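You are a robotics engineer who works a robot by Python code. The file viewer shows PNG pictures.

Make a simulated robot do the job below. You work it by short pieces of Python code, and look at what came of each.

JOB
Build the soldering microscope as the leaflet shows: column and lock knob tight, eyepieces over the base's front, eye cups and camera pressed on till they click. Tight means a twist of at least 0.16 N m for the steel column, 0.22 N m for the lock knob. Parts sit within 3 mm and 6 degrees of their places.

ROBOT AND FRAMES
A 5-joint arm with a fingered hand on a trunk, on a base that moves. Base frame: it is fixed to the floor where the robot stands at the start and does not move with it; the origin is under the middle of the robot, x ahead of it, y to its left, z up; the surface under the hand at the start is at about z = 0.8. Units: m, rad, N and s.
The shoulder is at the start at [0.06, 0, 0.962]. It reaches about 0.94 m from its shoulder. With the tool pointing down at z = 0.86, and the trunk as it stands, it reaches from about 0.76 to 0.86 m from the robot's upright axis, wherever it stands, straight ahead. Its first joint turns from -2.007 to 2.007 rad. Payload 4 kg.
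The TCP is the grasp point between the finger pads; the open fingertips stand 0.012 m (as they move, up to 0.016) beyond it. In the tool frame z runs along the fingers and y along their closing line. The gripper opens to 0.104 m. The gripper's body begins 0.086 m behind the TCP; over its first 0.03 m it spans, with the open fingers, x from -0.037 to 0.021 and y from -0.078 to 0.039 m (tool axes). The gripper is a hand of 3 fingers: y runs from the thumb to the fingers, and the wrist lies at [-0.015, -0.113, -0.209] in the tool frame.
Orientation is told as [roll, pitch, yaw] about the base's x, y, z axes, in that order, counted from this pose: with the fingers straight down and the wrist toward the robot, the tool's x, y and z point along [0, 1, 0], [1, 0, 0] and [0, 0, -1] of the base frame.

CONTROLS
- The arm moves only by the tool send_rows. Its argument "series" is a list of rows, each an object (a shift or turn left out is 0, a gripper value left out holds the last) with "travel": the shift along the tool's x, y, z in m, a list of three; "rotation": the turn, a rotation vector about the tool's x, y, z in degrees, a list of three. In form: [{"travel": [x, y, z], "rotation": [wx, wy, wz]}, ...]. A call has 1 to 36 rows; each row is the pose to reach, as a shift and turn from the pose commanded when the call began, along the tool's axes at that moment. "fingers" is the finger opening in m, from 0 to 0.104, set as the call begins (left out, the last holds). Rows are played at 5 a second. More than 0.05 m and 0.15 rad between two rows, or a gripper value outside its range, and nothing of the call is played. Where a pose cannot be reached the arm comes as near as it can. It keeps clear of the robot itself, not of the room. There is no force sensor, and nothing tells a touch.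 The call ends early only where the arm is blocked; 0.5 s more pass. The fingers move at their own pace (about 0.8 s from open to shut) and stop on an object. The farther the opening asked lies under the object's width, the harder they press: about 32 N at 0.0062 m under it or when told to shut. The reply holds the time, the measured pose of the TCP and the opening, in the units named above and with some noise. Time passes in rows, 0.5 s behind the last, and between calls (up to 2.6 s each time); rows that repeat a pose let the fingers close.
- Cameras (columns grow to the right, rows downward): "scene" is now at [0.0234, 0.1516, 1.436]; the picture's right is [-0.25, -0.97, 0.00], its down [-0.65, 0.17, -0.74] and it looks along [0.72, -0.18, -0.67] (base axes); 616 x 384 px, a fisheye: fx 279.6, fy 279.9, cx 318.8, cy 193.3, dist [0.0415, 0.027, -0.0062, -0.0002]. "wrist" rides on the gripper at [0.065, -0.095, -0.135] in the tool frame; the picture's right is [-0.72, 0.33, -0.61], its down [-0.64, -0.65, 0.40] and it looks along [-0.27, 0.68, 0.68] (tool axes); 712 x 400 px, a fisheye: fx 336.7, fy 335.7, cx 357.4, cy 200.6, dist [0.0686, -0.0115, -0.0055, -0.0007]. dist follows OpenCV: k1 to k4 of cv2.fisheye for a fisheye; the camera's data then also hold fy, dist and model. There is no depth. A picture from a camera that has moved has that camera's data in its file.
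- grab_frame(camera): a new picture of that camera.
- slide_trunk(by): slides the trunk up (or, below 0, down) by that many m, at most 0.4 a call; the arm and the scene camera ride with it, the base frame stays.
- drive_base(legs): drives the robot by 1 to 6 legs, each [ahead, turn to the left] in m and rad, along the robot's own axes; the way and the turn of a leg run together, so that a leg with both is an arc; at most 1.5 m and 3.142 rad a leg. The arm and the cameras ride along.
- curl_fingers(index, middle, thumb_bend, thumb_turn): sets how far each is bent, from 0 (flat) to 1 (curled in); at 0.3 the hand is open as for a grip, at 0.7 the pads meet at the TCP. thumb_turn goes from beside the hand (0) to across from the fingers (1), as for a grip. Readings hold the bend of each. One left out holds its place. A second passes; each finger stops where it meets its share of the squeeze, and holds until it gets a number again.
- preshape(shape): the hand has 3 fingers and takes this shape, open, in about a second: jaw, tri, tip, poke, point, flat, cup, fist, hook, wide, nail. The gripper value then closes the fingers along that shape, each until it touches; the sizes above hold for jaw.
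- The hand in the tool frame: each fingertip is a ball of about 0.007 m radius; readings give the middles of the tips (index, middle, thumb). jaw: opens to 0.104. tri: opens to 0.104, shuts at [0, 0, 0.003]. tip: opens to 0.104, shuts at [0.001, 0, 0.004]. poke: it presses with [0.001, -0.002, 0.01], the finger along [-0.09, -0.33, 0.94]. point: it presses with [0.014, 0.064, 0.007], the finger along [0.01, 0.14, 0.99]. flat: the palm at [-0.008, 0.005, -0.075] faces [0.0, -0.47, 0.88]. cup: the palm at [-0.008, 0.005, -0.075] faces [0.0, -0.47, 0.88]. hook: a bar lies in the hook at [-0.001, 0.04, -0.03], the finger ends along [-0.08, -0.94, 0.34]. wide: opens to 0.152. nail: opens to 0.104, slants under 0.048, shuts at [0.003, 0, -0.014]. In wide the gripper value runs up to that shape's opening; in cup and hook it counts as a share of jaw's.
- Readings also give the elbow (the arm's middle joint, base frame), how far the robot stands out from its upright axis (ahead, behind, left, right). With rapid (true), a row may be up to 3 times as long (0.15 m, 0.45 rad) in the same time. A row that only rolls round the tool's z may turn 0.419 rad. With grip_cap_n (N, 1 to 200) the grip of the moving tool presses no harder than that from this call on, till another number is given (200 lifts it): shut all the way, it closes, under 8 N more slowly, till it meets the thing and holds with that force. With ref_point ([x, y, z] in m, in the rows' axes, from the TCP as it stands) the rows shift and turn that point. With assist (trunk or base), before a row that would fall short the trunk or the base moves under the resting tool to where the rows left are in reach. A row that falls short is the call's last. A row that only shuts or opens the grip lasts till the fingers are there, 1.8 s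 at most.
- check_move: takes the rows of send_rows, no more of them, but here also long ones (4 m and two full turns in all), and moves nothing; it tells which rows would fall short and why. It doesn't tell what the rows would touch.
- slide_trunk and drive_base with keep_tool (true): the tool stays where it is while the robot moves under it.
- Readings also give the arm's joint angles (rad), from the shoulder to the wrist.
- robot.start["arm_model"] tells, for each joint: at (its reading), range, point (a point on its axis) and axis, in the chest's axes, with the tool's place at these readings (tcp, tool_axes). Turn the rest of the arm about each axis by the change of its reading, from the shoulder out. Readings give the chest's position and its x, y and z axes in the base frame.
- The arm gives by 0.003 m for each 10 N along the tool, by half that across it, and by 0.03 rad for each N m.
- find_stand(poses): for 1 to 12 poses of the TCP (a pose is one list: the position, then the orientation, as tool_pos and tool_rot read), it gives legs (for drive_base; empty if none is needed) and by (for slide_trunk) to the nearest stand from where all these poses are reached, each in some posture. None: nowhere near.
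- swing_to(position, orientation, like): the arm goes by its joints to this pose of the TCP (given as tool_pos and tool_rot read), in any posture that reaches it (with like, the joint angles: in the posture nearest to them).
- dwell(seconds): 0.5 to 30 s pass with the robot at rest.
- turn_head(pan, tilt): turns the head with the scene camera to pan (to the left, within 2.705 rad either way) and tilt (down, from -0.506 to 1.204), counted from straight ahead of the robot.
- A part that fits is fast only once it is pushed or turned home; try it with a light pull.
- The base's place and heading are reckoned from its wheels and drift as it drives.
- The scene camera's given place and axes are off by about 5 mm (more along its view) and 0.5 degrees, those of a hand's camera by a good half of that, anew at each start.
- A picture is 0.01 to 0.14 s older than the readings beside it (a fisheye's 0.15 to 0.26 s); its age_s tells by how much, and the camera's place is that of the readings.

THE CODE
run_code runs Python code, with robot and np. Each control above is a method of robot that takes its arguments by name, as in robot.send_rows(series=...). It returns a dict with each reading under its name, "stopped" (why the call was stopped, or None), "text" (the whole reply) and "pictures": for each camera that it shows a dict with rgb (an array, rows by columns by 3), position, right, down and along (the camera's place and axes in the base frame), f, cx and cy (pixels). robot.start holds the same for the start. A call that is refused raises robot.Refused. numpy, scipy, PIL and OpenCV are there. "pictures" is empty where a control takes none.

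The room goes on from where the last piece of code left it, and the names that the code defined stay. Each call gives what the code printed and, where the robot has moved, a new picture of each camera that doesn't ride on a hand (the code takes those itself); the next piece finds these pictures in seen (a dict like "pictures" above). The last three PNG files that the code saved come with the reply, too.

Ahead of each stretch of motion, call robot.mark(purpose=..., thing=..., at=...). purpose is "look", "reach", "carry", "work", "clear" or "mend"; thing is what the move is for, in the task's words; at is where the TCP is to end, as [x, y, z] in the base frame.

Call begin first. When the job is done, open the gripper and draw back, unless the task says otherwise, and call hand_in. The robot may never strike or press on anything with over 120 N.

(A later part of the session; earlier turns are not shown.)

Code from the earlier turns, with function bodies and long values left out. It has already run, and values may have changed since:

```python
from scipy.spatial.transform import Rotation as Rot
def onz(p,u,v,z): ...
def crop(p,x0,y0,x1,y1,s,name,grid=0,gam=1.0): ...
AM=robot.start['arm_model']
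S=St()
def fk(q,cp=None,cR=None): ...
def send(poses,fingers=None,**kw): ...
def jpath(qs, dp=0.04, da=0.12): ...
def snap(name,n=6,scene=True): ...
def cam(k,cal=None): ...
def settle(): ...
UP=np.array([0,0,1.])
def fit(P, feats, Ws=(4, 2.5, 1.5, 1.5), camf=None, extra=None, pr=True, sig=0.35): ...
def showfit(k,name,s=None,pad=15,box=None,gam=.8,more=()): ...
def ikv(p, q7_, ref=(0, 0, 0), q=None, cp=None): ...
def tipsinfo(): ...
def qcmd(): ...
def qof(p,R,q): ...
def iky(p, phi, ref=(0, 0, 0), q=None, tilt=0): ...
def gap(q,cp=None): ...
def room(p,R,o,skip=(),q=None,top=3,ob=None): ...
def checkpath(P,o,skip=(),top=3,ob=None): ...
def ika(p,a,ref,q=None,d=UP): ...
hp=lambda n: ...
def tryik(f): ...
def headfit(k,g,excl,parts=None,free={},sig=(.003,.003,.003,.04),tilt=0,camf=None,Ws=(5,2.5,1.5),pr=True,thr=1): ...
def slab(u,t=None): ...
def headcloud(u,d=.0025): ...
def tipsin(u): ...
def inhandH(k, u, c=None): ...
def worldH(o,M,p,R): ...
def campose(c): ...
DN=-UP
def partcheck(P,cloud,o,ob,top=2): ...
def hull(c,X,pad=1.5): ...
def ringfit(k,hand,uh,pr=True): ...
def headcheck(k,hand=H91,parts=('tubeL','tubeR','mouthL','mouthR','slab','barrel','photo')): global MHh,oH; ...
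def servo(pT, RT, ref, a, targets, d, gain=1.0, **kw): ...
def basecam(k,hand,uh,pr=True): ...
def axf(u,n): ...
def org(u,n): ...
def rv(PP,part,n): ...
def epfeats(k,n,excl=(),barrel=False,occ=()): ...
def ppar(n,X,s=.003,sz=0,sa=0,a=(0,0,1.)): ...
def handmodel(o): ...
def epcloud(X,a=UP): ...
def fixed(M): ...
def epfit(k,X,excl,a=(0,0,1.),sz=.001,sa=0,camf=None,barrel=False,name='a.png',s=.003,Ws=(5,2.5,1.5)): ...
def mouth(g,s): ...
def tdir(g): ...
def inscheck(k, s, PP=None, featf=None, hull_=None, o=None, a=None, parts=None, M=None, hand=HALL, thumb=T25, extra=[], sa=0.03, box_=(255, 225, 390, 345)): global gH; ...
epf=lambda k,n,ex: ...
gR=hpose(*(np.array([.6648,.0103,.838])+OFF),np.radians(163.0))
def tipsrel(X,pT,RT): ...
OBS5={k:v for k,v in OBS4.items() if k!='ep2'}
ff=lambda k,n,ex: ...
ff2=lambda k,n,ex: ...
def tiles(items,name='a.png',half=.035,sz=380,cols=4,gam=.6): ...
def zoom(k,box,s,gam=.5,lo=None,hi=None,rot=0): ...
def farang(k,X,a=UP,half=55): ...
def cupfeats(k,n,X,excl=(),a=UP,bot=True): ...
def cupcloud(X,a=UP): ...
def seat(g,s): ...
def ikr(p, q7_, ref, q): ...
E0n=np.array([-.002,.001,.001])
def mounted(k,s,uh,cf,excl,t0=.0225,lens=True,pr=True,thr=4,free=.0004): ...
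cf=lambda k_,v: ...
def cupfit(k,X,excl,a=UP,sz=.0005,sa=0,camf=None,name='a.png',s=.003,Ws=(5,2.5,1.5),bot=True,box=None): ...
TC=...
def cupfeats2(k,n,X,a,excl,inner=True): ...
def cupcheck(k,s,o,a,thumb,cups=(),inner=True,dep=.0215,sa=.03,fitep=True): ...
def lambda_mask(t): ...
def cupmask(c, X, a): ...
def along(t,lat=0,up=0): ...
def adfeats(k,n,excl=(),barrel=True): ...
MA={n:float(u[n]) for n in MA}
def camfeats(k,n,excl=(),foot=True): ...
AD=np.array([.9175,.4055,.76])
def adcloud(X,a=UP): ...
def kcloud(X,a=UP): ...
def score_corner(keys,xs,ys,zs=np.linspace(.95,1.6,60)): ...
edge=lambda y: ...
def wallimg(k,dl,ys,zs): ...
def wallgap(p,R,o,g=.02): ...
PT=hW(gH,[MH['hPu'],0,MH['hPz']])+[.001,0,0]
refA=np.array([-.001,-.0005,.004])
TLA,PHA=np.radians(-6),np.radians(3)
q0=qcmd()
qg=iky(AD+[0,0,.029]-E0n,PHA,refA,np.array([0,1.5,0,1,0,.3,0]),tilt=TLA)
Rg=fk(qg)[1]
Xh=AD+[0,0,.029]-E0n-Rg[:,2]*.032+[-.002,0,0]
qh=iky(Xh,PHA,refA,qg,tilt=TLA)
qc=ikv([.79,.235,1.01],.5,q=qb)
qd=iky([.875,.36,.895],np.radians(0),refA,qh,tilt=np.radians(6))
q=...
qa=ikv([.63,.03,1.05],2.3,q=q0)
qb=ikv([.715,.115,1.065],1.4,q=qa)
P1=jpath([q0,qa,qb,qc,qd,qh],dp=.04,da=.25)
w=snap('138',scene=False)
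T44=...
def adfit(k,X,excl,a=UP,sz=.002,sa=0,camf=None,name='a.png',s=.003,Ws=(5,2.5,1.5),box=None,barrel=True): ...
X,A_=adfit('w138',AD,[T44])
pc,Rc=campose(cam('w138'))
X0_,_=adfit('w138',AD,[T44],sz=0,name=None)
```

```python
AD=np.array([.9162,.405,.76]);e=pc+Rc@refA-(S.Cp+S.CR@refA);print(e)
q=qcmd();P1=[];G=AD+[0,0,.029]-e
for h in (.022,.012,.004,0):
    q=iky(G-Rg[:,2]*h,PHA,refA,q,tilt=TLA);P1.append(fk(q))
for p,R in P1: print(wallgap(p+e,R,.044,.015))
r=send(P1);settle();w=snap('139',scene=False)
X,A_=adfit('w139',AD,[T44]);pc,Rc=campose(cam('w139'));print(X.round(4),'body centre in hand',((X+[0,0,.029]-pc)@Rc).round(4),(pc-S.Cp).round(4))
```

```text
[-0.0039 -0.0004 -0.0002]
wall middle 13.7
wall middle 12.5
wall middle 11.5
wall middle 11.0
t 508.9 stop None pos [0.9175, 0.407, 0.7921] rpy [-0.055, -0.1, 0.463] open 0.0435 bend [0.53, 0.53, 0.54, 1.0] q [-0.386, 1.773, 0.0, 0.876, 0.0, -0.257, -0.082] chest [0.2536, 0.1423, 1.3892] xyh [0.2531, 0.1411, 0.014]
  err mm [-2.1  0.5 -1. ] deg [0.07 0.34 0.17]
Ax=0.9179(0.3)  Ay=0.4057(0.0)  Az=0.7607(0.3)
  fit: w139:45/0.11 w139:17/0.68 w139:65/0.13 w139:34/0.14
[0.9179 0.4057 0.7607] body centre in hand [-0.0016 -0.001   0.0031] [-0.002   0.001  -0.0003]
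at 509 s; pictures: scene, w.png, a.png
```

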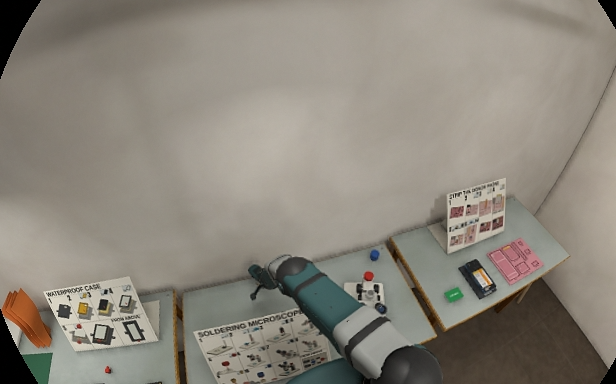

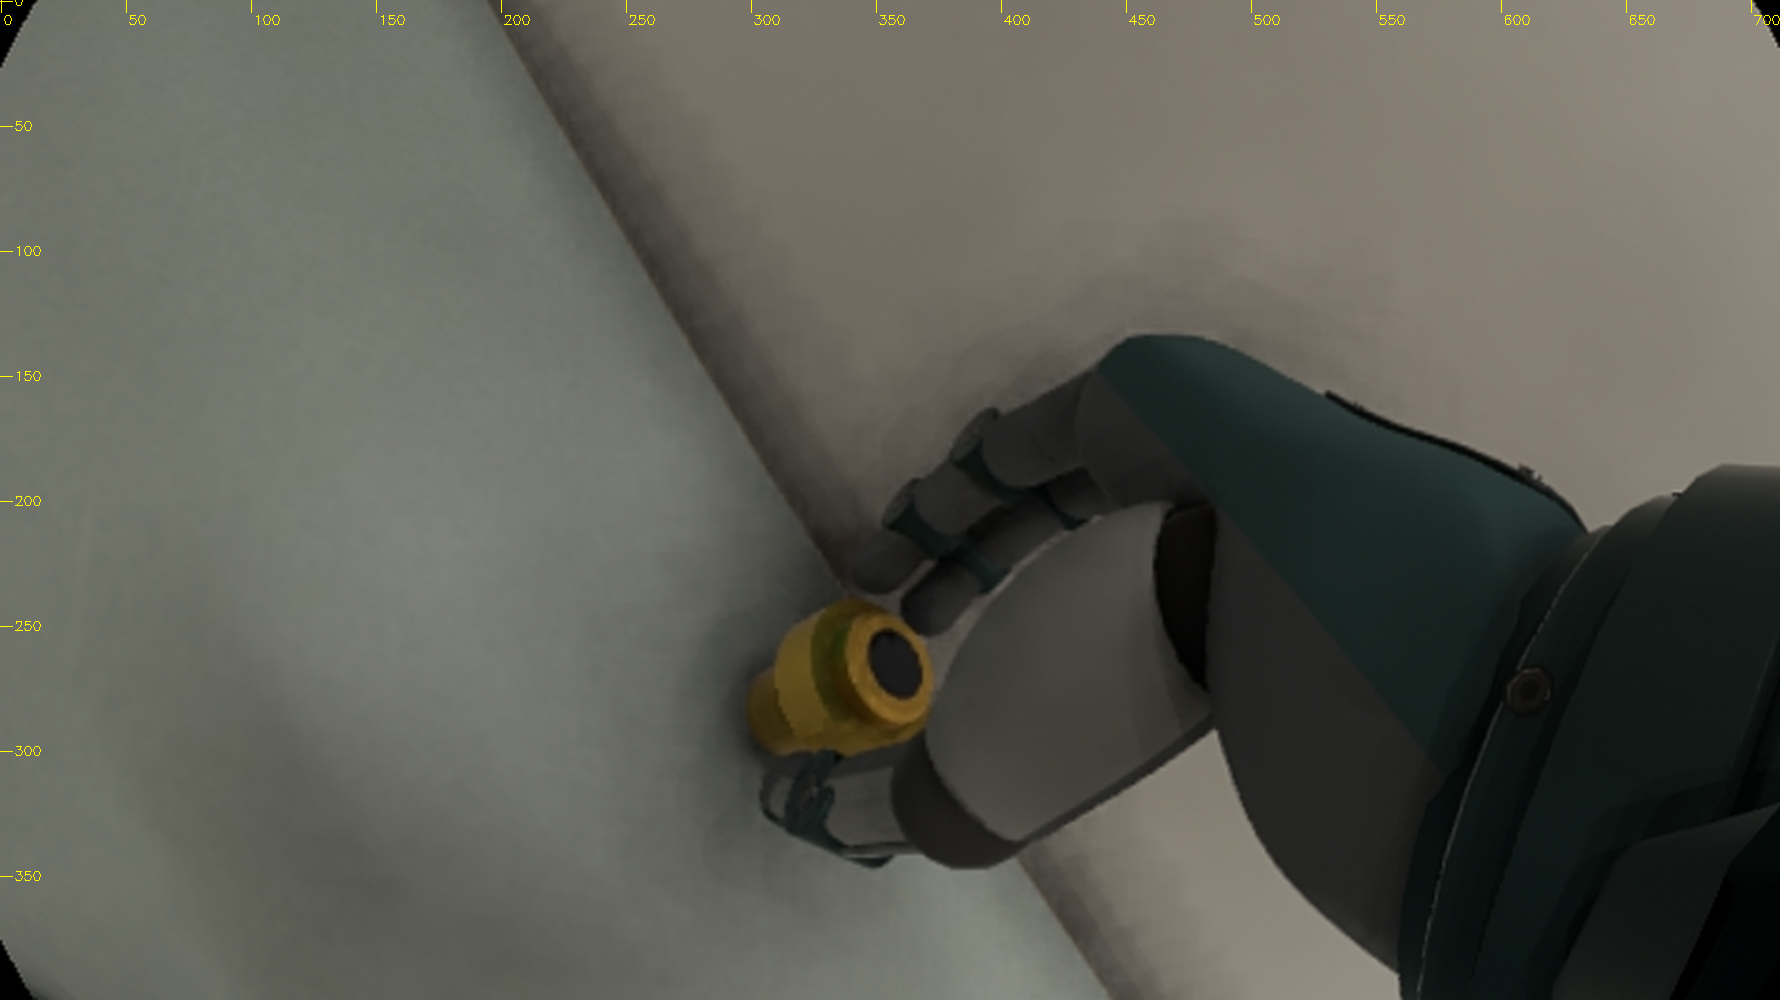

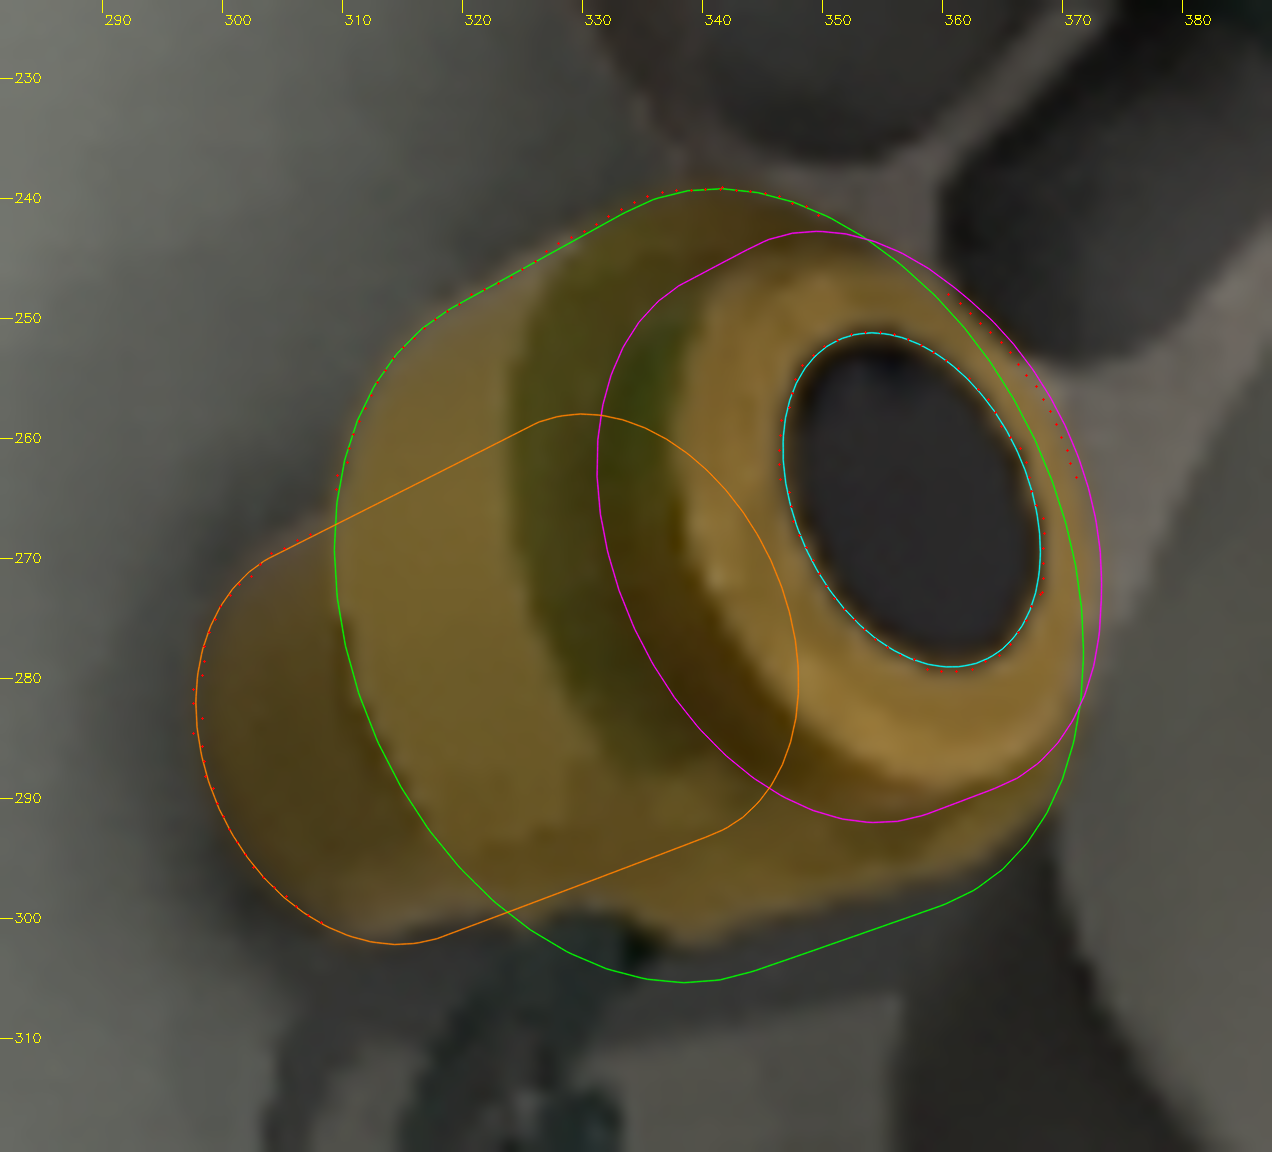

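```python
r=send([(S.Cp,S.CR)]*3,fingers=0,grip_cap_n=6);tipsinfo()
if r['stopped'] is None and .022<r['opening']<.036:
    robot.mark(purpose='carry',thing='brass adapter',at=[float(x) for x in PT+[0,0,.011]])
    q=qcmd();X0=S.Cp+S.CR@refA;P1=[]
    for dx in ([0,0,.003],[-.002,-.001,.011],[-.008,-.005,.024],[-.016,-.011,.036]):
        q=iky(X0+dx,PHA,refA,q,tilt=TLA);P1.append(fk(q))
    r=send(P1,grip_cap_n=9);settle();w=snap('140',scene=False);tipsinfo()
    TA=TC+[1,-2]
    pc,Rc=campose(cam('w140'));aA=DN@Rg;oA=np.array([-.0016,-.002,.003])+aA*.029
    X,A_=adfit('w140',pc+Rc@oA,[TA],a=-(Rc@aA),sz=.002,sa=.06);oA=(X-pc)@Rc;aA=-A_@Rc;print(oA.round(4),aA.round(3),(DN@Rg).round(3))
```

```text
t 511.0 stop None pos [0.9175, 0.4071, 0.7921] rpy [-0.055, -0.103, 0.462] open 0.0295 bend [0.59, 0.59, 0.58, 1.0] q [-0.386, 1.773, 0.0, 0.876, 0.0, -0.258, -0.082] chest [0.2537, 0.1424, 1.3892] xyh [0.2531, 0.1411, 0.014]
  err mm [-2.1  0.6 -1. ] deg [0.15 0.18 0.12]
t 511.0 bend [0.59, 0.59, 0.58, 1.0] open 0.0295 tips [[0.0061, 0.0206, 0.0039], [-0.011, 0.0211, 0.0034], [-0.0001, -0.0225, 0.0027]] h [ 0.0141  0.0148 -0.0196] v [ 0.0155  0.0154 -0.0114]
t 512.2 stop None pos [0.9015, 0.3979, 0.8285] rpy [-0.056, -0.107, 0.455] open 0.0284 bend [0.6, 0.6, 0.59, 1.0] q [-0.379, 1.609, 0.0, 1.145, 0.0, -0.367, -0.08] chest [0.2535, 0.1423, 1.3892] xyh [0.2531, 0.1411, 0.014]
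  err mm [-2.1  2.4 -0.6] deg [ 0.22 -0.04  0.04]
t 512.7 bend [0.6, 0.6, 0.59, 1.0] open 0.0284 tips [[0.0071, 0.0207, 0.0043], [-0.011, 0.0211, 0.0034], [-0.0001, -0.0219, 0.0034]] h [ 0.0139  0.0148 -0.0195] v [ 0.0159  0.0154 -0.0105]
Ax=0.9026(0.3)  Ay=0.3948(0.1)  Az=0.7972(0.4)  Aa=-0.0134(4.6)  Ab=-0.0083(3.7)
  fit: w140:43/0.12 w140:15/0.55 w140:65/0.12 w140:33/0.11
[-0.0003 -0.0027  0.032 ] [ 0.058 -0.088  0.995] [ 0.058 -0.105  0.993]
at 513 s; pictures: scene, w.png, a.png
```

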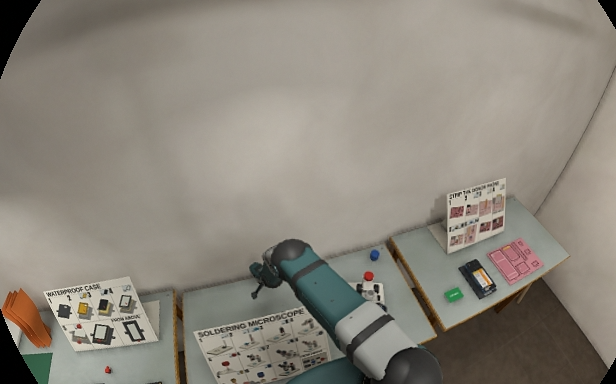

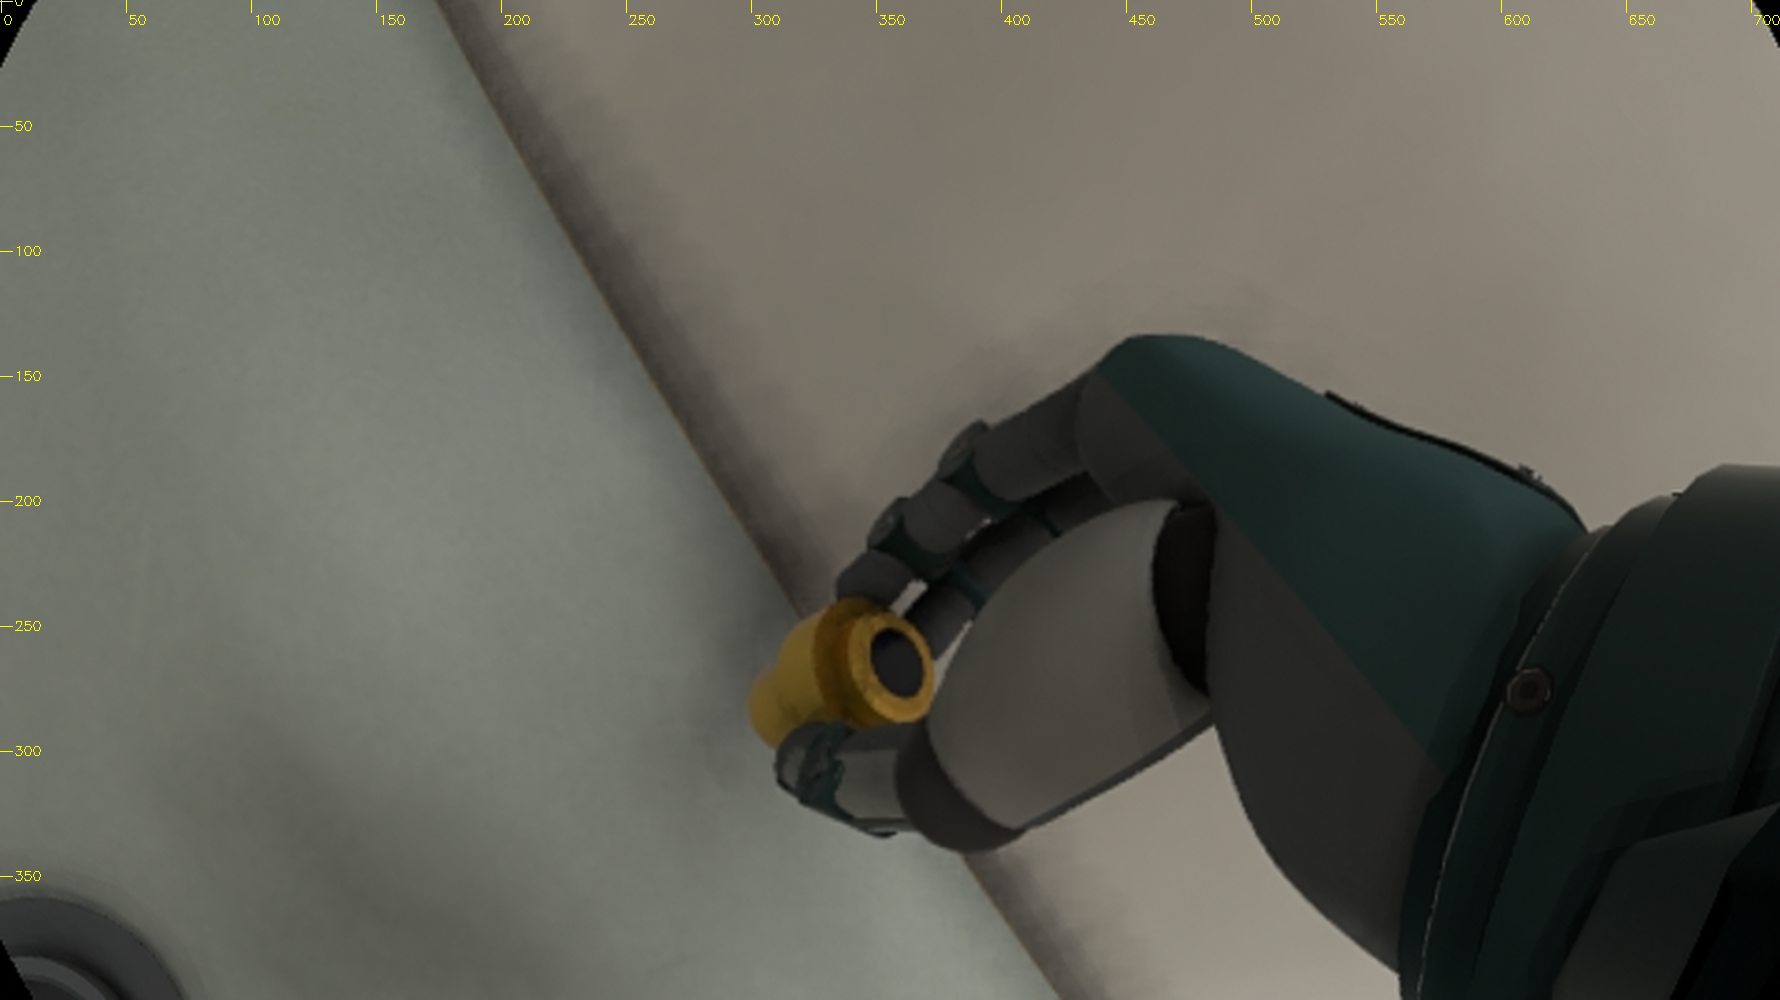

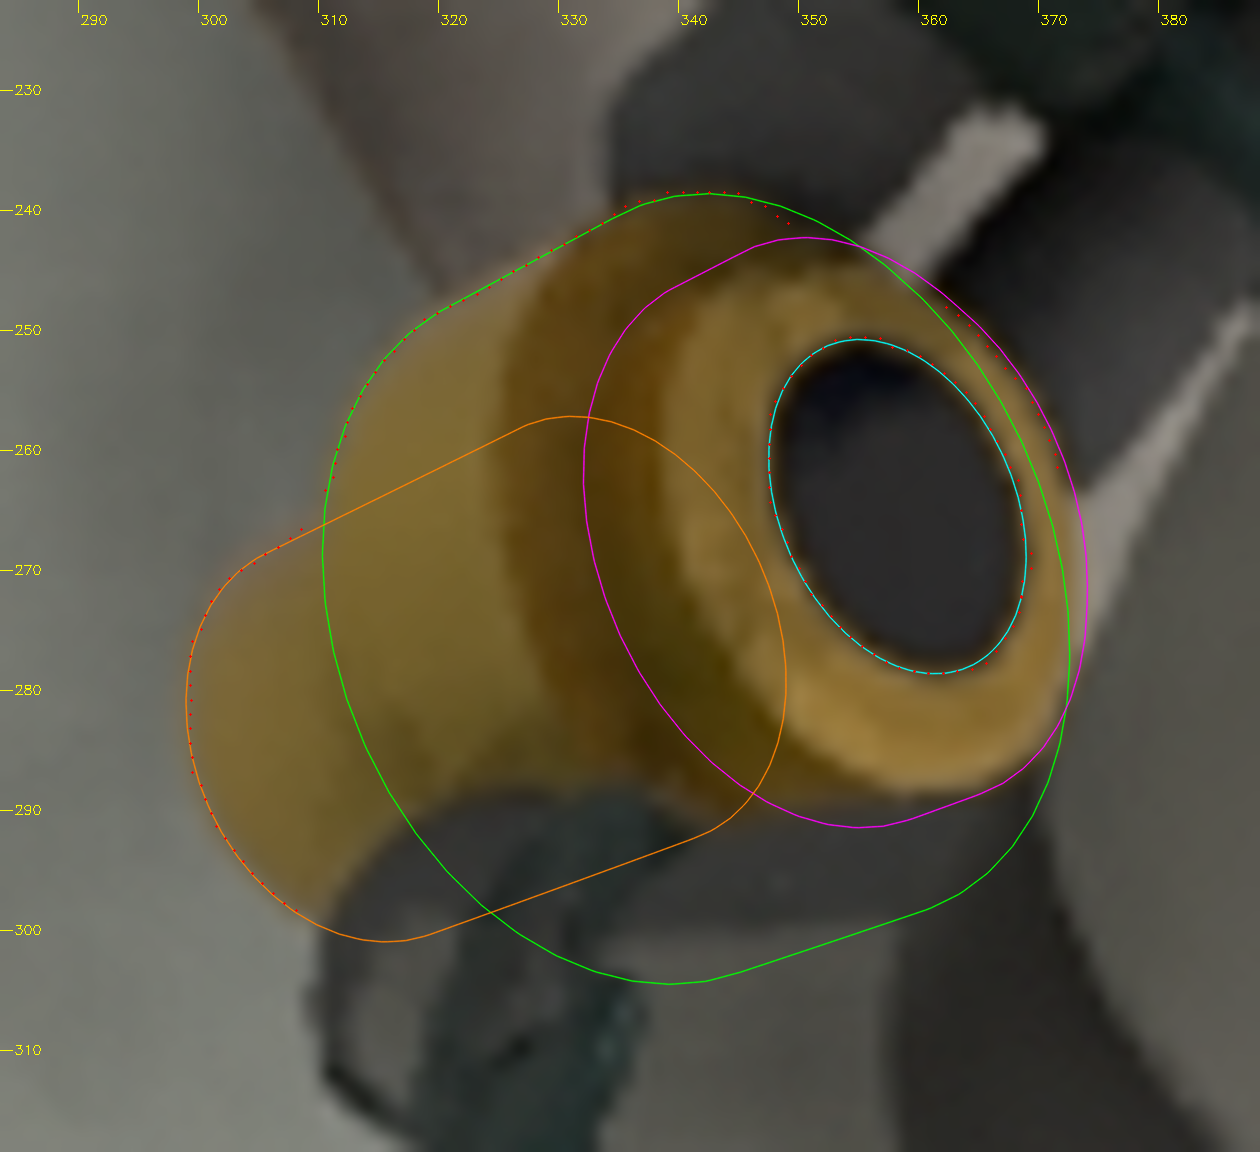

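```python
OBS5.pop('adapter',None);q0=qcmd();E0p=np.array([-.002,.0015,0])
st_=np.array([.3,.7,0,2.4,0,-.5,0])
qa=ika([.86,.30,.895],aA,oA,q0,DN);qb=ika([.775,.135,.98],aA,oA,qa,DN);qc=ika([.70,.03,.995],aA,oA,qb,DN)
qf=ika(PT+[0,0,.014]-E0p,aA,oA,qc,DN);qe=ika(PT+[0.002,0.003,.03]-E0p,aA,oA,qc,DN)
for q in (qa,qb,qc,qe,qf): print(q.round(3),fk(q)[0].round(3),gap(q))
P1=jpath([q0,qa,qb,qc,qe,qf],dp=.04,da=.12);print(len(P1));partcheck(P1,adcloud(oA,-aA),.03,OBS5,top=2)
```

```text
Traceback (most recent call last):
  File "code25", line 8, in qcmd
    f=least_squares(lambda x:(lambda P,R:np.r_[P-S.Cp,.2*Rot.from_matrix(R@S.CR.T).as_rotvec()])(*fk(q7(x))),S.q[JI]);return q7(f.x)
  File "code25", line 8, in <lambda>
    f=least_squares(lambda x:(lambda P,R:np.r_[P-S.Cp,.2*Rot.from_matrix(R@S.CR.T).as_rotvec()])(*fk(q7(x))),S.q[JI]);return q7(f.x)
                                                                                                  ~~^^^^^^^
  File "code5", line 11, in fk
    p,R,_=fkc(q);return cp+cR@p,cR@R
          ~~~^^^
  File "code3", line 23, in fkc
    return R@np.array(AM['tcp'])+t,R@TA,pts
                                   ~^~~
ValueError: matmul: Input operand 1 has a mismatch in its core dimension 0, with gufunc signature (n?,k),(k,m?)->(n?,m?) (size 13 is different from 3)
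at 513 s; pictures: none, as the robot has not moved
```

```python
import linecache,types
TAD=TA.copy()
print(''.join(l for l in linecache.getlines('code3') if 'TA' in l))
mine={'TC','AD','CM','CP','AP','KP','MA','MC','MK','PT','G','N','X','VW','C1','C2','c1','c2','along','seat','edge','zoom','tiles','YEL','BLU','mounted','P1','Rg','Xc','Xh','X0','I','I0','I1','I2','T_','mR','mL','sc','xs','ys','zs','st','rows','keys','ks','cl','d','m','e','u','P','ft','cf','ub','uh','uA','uK','E0n','E0l','E0r','E0f','E0p','ikr','refA','refC','CMD0','PH1','PH2','TLA','PHA','dC','Tm','Fm','ff','ff2'}
def gl(code):
    import dis
    s={i.argval for i in dis.get_instructions(code) if i.opname=='LOAD_GLOBAL'}
    for c in code.co_consts:
        if isinstance(c,types.CodeType): s|=gl(c)
    return s
for n,f in list(globals().items()):
    if isinstance(f,types.FunctionType) and f.__code__.co_filename.startswith('code') and f.__code__.co_filename[4:].isdigit() and int(f.__code__.co_filename[4:])<225:
        s=gl(f.__code__)&mine
        if s: print(n,f.__code__.co_filename,s)
```

```text
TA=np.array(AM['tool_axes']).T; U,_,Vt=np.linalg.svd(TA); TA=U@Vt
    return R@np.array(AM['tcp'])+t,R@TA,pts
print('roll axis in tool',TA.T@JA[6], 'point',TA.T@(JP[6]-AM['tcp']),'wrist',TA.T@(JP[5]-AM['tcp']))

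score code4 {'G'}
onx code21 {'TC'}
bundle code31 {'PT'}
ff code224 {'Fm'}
at 513 s; pictures: none, as the robot has not moved
```

```python
TA=np.array(AM['tool_axes']).T; U_,_,Vt_=np.linalg.svd(TA); TA=U_@Vt_
p,R=fk(S.q);print((p-S.p).round(4),Rot.from_matrix(R@S.R.T).as_rotvec(degrees=True).round(2))
q0=qcmd();E0p=np.array([-.002,.0015,0])
qa=ika([.86,.30,.895],aA,oA,q0,DN);qb=ika([.775,.135,.98],aA,oA,qa,DN);qc=ika([.70,.03,.995],aA,oA,qb,DN)
qf=ika(PT+[0,0,.014]-E0p,aA,oA,qc,DN);qe=ika(PT+[0.002,0.003,.03]-E0p,aA,oA,qc,DN)
for q in (qa,qb,qc,qe,qf): print(q.round(3),fk(q)[0].round(3),gap(q))
P1=jpath([q0,qa,qb,qc,qe,qf],dp=.04,da=.12);print(len(P1));partcheck(P1,adcloud(oA,-aA),.03,OBS5,top=2)
```

```text
[0.0004 0.0022 0.0008] [ 0.1  -0.08  0.13]
[-0.248  1.232  0.     1.717  0.    -0.543 -0.086] [0.859 0.302 0.927] joint [0.7358 0.2565 1.1259] fore 0.1299 neck 0.1281
[ 0.053  0.918  0.     2.222  0.    -0.735 -0.086] [0.775 0.137 1.012] joint [0.6435 0.1303 1.2109] fore 0.1979 neck 0.1534
[ 0.324  0.86   0.     2.416  0.    -0.869 -0.086] [0.7   0.032 1.027] joint [0.572  0.0606 1.2259] fore 0.2571 neck 0.2149
[ 0.39   0.909  0.     2.415  0.    -0.919 -0.086] [0.684 0.01  1.014] joint [0.5582 0.0467 1.2127] fore 0.2598 neck 0.2218
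[ 0.399  0.967  0.     2.388  0.    -0.949 -0.086] [0.682 0.007 0.998] joint [0.5566 0.0448 1.1967] fore 0.2502 neck 0.2146
15
[0.899 0.385 0.844] part: holder 133.3 leaflet 289.1 low 0.812 | hand: wall-middle 12.1 | bench-thumb 71.0
[0.889 0.362 0.872] part: holder 137.3 leaflet 264.9 low 0.840 | hand: wall-middle 23.6 | leaflet-fore 84.5
[0.877 0.337 0.898] part: holder 148.0 leaflet 240.2 low 0.866 | hand: wall-middle 37.2 | leaflet-fore 84.1
[0.863 0.31  0.921] part: holder 164.0 leaflet 215.7 low 0.889 | hand: wall-middle 52.4 | leaflet-cam 74.8
[0.849 0.281 0.942] part: holder 185.0 leaflet 192.9 low 0.910 | hand: wall-middle 67.8 | leaflet-cam 70.0
[0.837 0.252 0.962] part: leaflet 171.9 holder 210.1 low 0.930 | hand: leaflet-cam 71.2 | wall-middle 82.7
[0.823 0.221 0.98 ] part: leaflet 151.9 knobs 201.1 low 0.948 | hand: leaflet-cam 76.7 | wall-middle 98.5
[0.808 0.19  0.996] part: leaflet 132.8 knobs 172.4 low 0.964 | hand: leaflet-cam 83.8 | wall-middle 116.2
[0.79  0.159 1.007] part: leaflet 119.1 knobs 144.7 low 0.975 | hand: leaflet-thumb 81.8 | wall-middle 136.8
[0.768 0.128 1.013] part: leaflet 112.1 hknobs 116.9 low 0.981 | hand: leaflet-thumb 82.1 | slab-thumb 120.1
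[0.743 0.1   1.017] part: hknobs 88.9 slab 89.2 low 0.985 | hand: leaflet-thumb 89.9 | cupL-thumb 91.9
[0.717 0.072 1.02 ] part: photo 61.6 slab 66.0 low 0.988 | hand: cupL-thumb 66.5 | epL-thumb 70.0
[0.701 0.039 1.026] part: photo 43.8 epL 59.8 low 0.994 | hand: cupL-thumb 55.4 | epL-thumb 60.3
[0.686 0.01  1.015] part: photo 31.6 slab 52.0 low 0.983 | hand: cupL-thumb 48.6 | photo-thumb 50.7
[0.682 0.007 0.998] part: photo 14.0 slab 35.5 low 0.966 | hand: photo-thumb 33.2 | cupL-thumb 38.1
at 513 s; pictures: none, as the robot has not moved
```

```python
r=send(P1);settle();w=snap('141',scene=False);tipsinfo();crop(w,150,170,450,400,5,'a.png',10)
```

```text
t 516.2 stop None pos [0.678, 0.009, 0.998] rpy [-0.054, -0.085, -0.314] open 0.0283 bend [0.6, 0.6, 0.59, 1.0] q [0.393, 0.967, 0.0, 2.4, 0.0, -0.958, -0.082] chest [0.2537, 0.1422, 1.3892] xyh [0.2531, 0.1411, 0.014]
  err mm [-4.4  2.3  0.2] deg [0.26 0.09 0.14]
t 516.7 bend [0.6, 0.6, 0.59, 1.0] open 0.0283 tips [[0.0071, 0.0207, 0.0043], [-0.0121, 0.0212, 0.003], [-0.0001, -0.0219, 0.0034]] h [ 0.0139  0.0151 -0.0195] v [ 0.0159  0.0152 -0.0105]
at 517 s; pictures: scene, w.png, a.png
```

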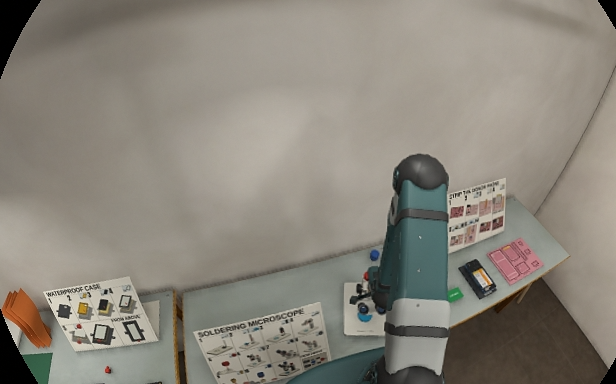

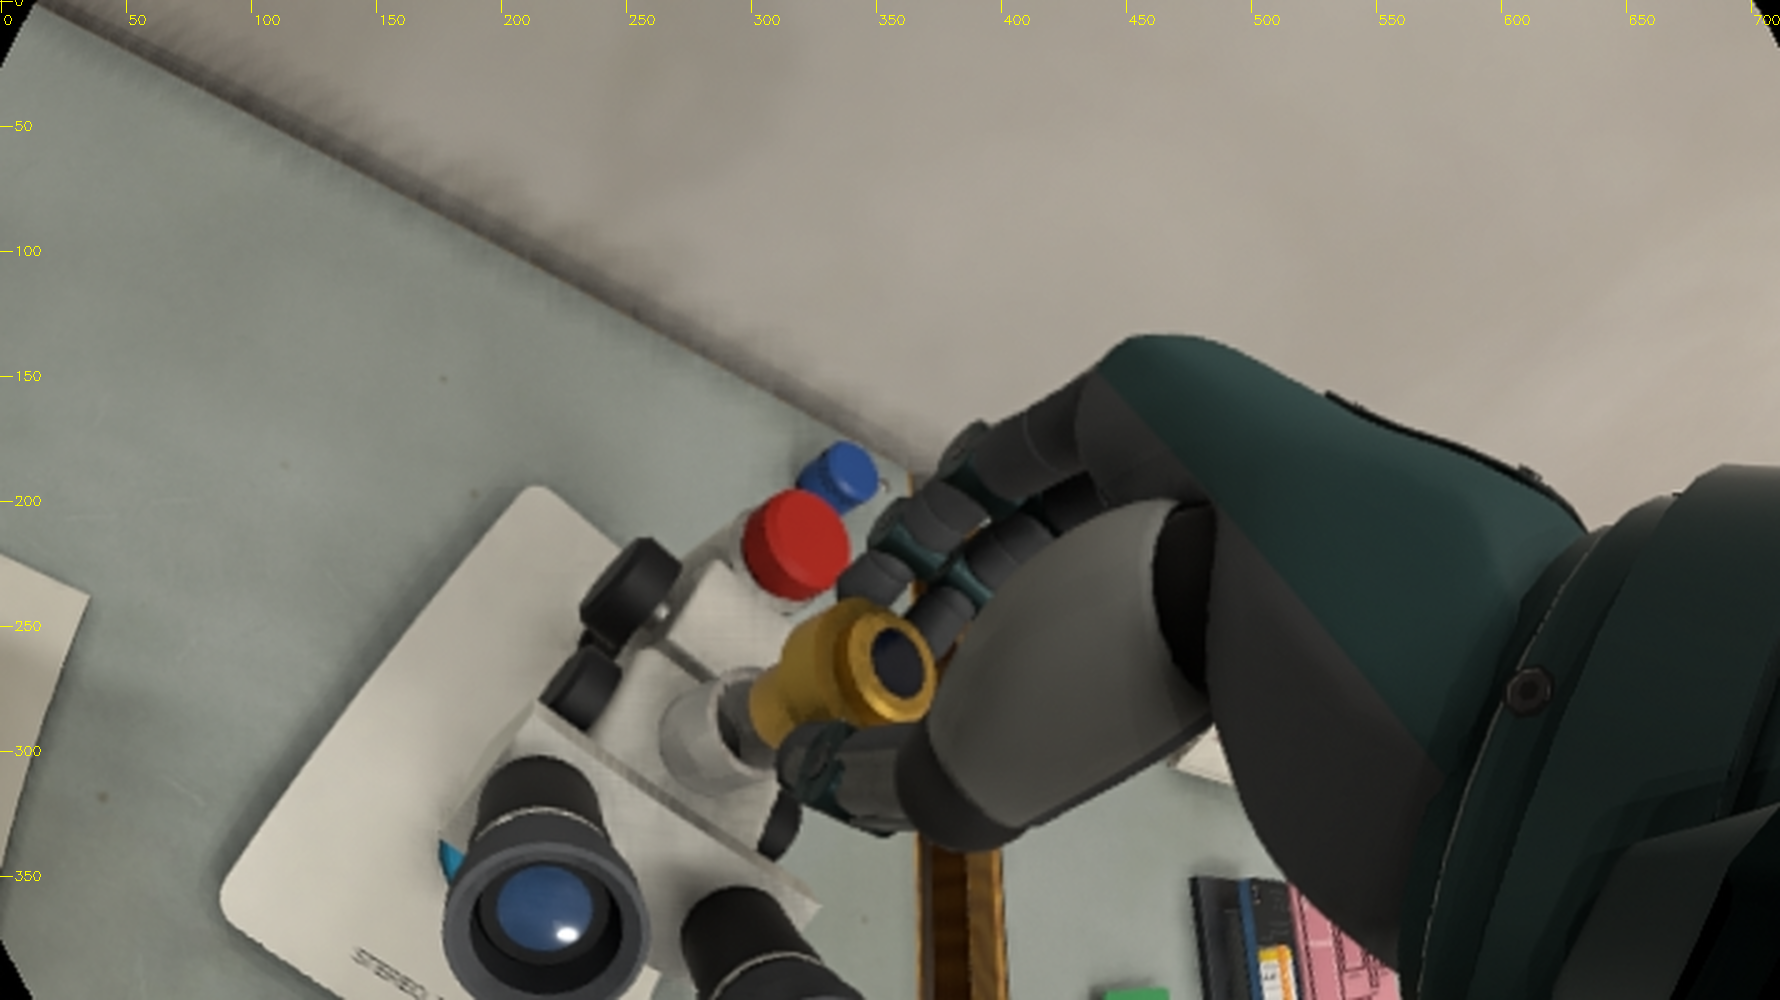

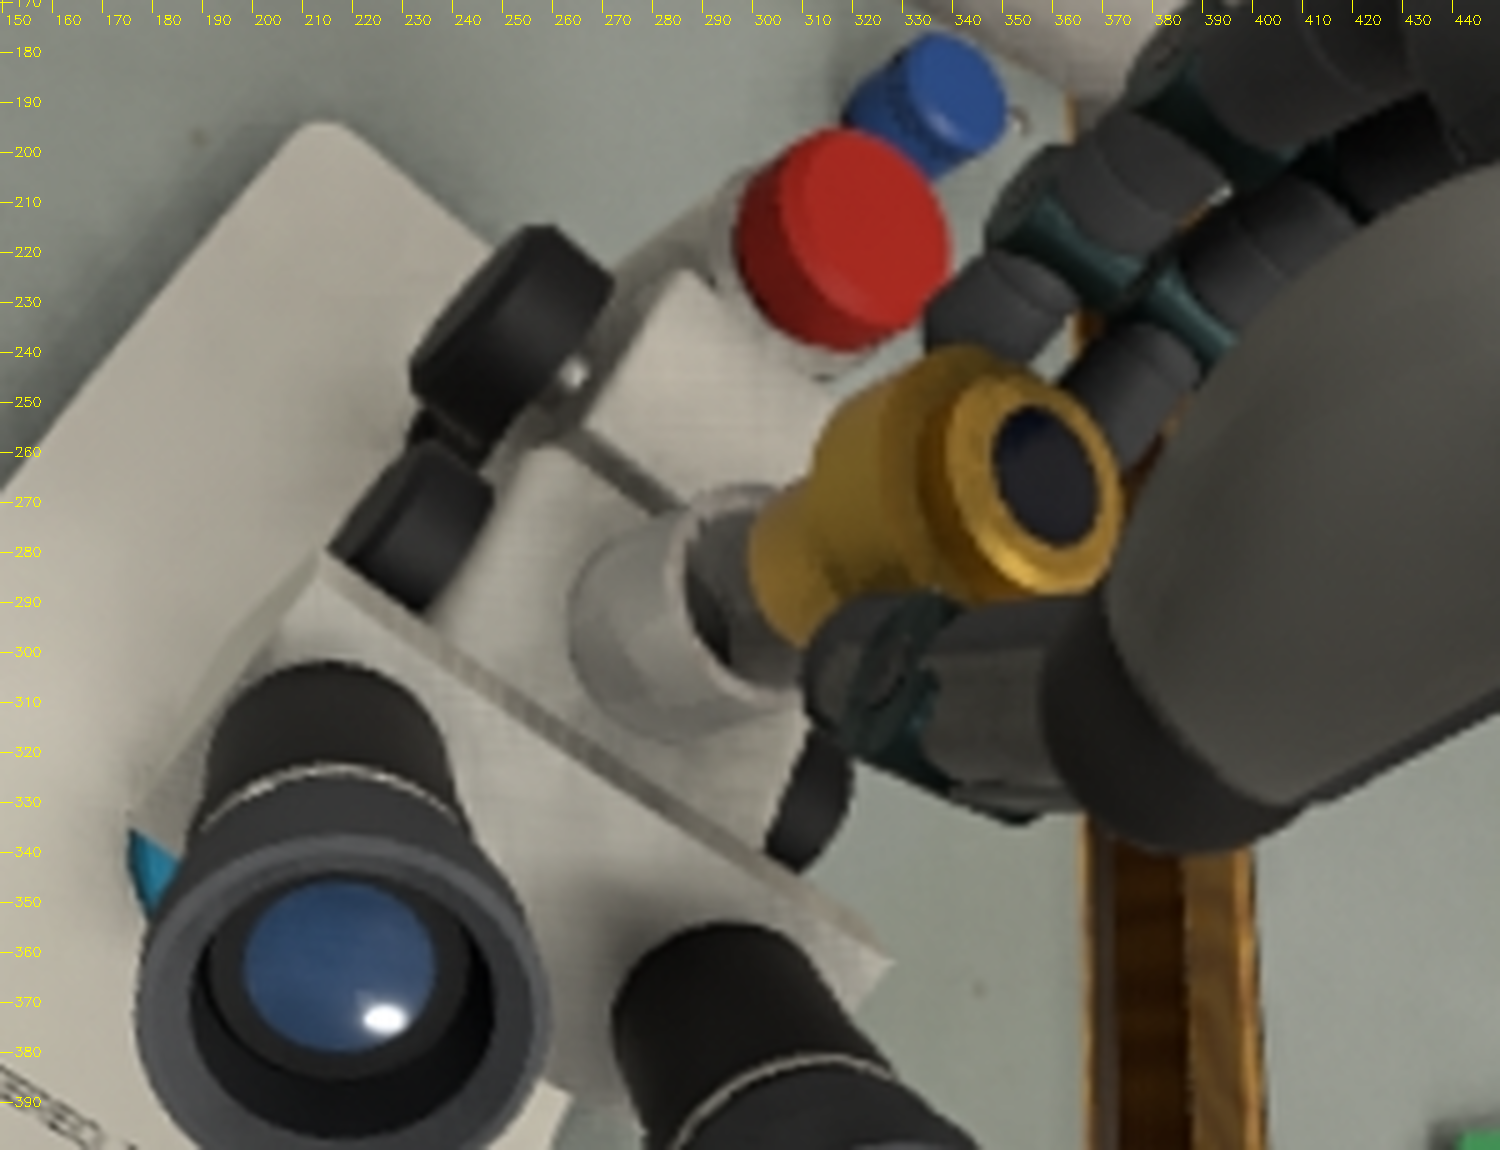

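```python
def epmasks(k,g=None):
    g=g or gR;c=cam(k);d=tdir(g)
    return [hull(c,np.vstack([epcloud(mouth(g,t)+d*.0215,-d)[lambda_mask(t)],cupcloud(mouth(g,t)-d*.0185,-d)]),5) for t in(1,-1)]
def adcheck(k,o,a,barrel=True,sa=.02,parts=('tubeL','tubeR','slab','photo','photoi','knobL','knobR')):
    return inscheck(k,0,featf=lambda k_,n,ex:adfeats(k_,n,ex,barrel),hull_=adcloud,o=o,a=a,M=MA,parts=parts,thumb=TAD,extra=epmasks(k),sa=sa,box_=(255,225,390,330))
I=adcheck('w141',oA,aA)
```

```text
hx=0.6656(0.3)  hy=0.0086(0.2)  hz=0.8385(0.2)  hyaw=2.8641(1.4)  hta=-0.0007(2.0)  htb=0.0000(2.9)
  fit: w141:54/0.13 w141:63/0.18 w141:31/0.16 w141:91/0.22 w141:44/0.20 w141:23/0.15 w141:18/0.07
Ax=0.6783(0.3)  Ay=0.0061(0.2)  Az=0.9664(0.4)  Aa=0.0042(4.3)  Ab=-0.0040(4.7)
  fit: w141:44/0.29 w141:15/0.43 w141:65/0.19 w141:32/0.16
in hand [-0.0005 -0.0027  0.032 ] [ 0.059 -0.089  0.994] | end off mouth mm (left, up/back, in) [  0.9  -1.8 -14.1] axis deg [ 0.2 -0.3] head yaw 164.1 true-cmd [-3.5  1.6  0.6]
at 517 s; pictures: a.png, b.png
```

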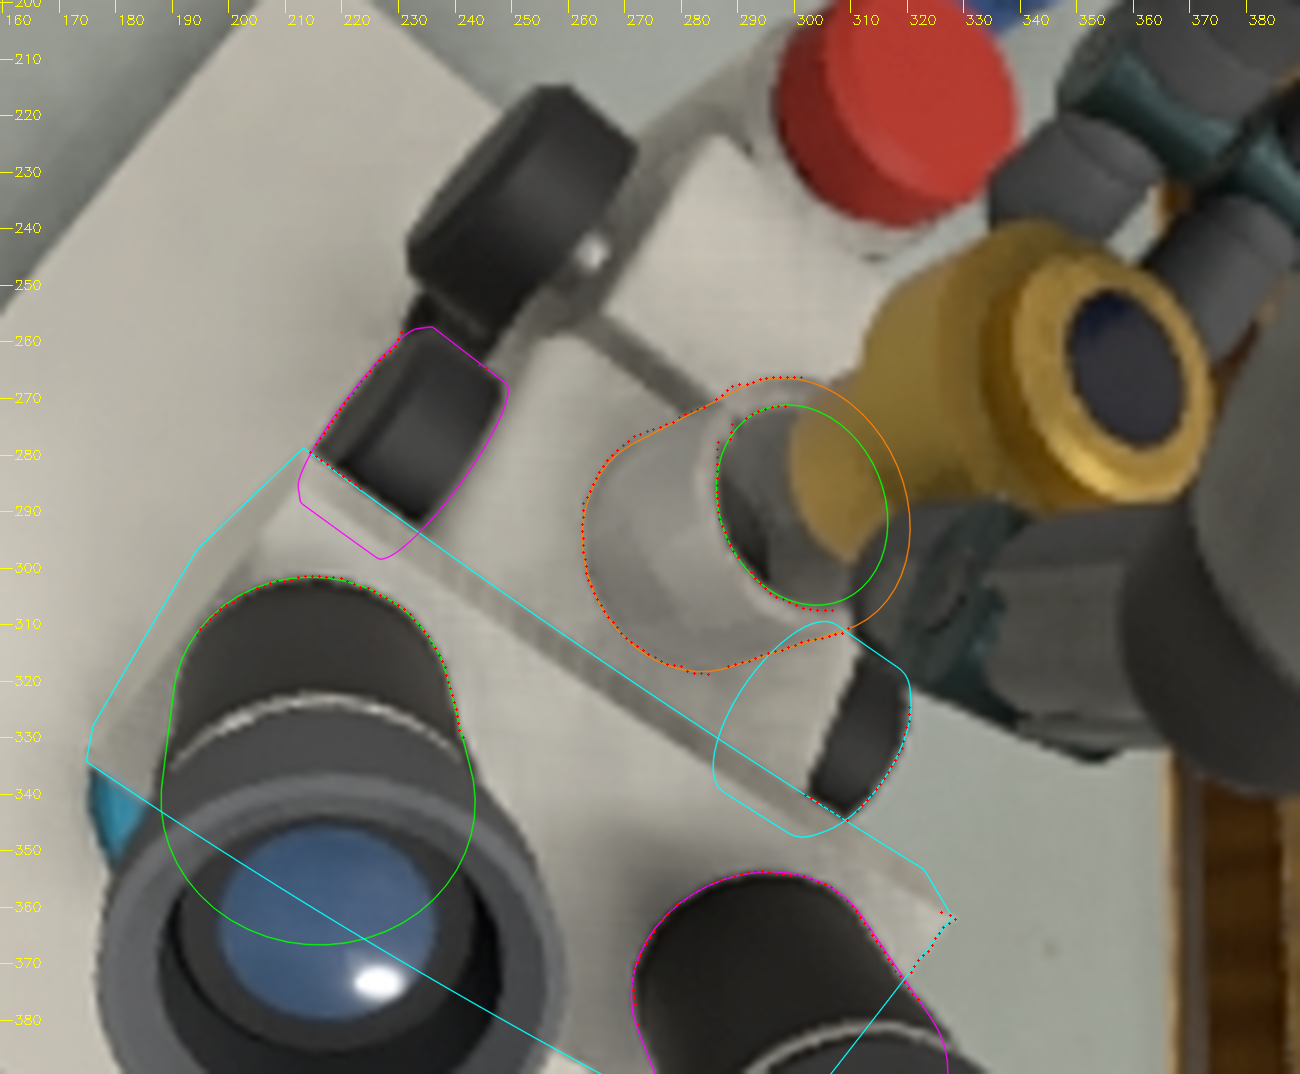

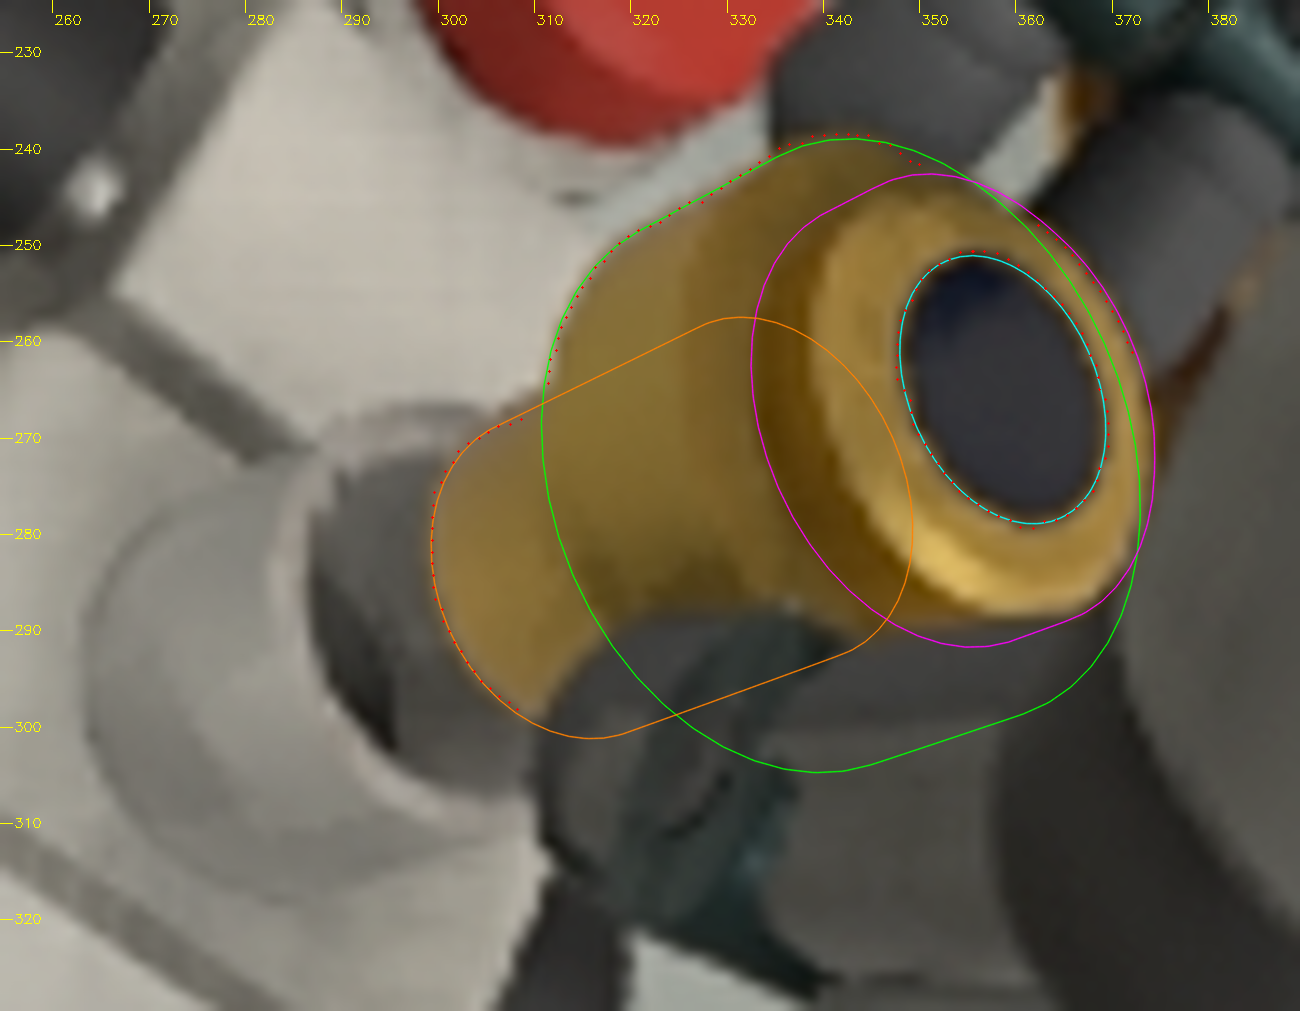

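```python
oA,aA=I.o.copy(),I.a.copy()
r=servo(I.p,I.R,oA,aA,[I.m+I.d*t for t in (-.009,-.0045,-.002)],I.d);settle();w=snap('142',scene=False);I=adcheck('w142',oA,aA)
```

```text
t 517.5 stop None pos [0.6816, 0.0079, 0.9861] rpy [-0.055, -0.094, -0.316] open 0.0283 bend [0.6, 0.6, 0.59, 1.0] q [0.394, 1.011, 0.0, 2.372, 0.0, -0.984, -0.084] chest [0.2537, 0.1421, 1.3892] xyh [0.2531, 0.1411, 0.014]
  err mm [-2.1  2.4  0.4] deg [ 0.28 -0.14 -0.09]
hx=0.6654(0.3)  hy=0.0084(0.2)  hz=0.8376(0.2)  hyaw=2.8660(1.3)  hta=-0.0016(2.1)  htb=-0.0006(3.0)
  fit: w142:56/0.10 w142:68/0.18 w142:47/0.32 w142:81/0.24 w142:31/0.31 w142:21/0.09 w142:16/0.11
Ax=0.6801(0.3)  Ay=0.0045(0.3)  Az=0.9542(0.4)  Aa=-0.0077(4.6)  Ab=0.0042(4.6)
  fit: w142:44/0.22 w142:15/0.54 w142:65/0.18 w142:32/0.20
in hand [-0.0006 -0.0027  0.032 ] [ 0.055 -0.087  0.995] | end off mouth mm (left, up/back, in) [ 0.1  0.8 -2.7] axis deg [-0.1  0.5] head yaw 164.2 true-cmd [-3.1  1.5  0.5]
at 518 s; pictures: scene, w.png, a.png, b.png
```

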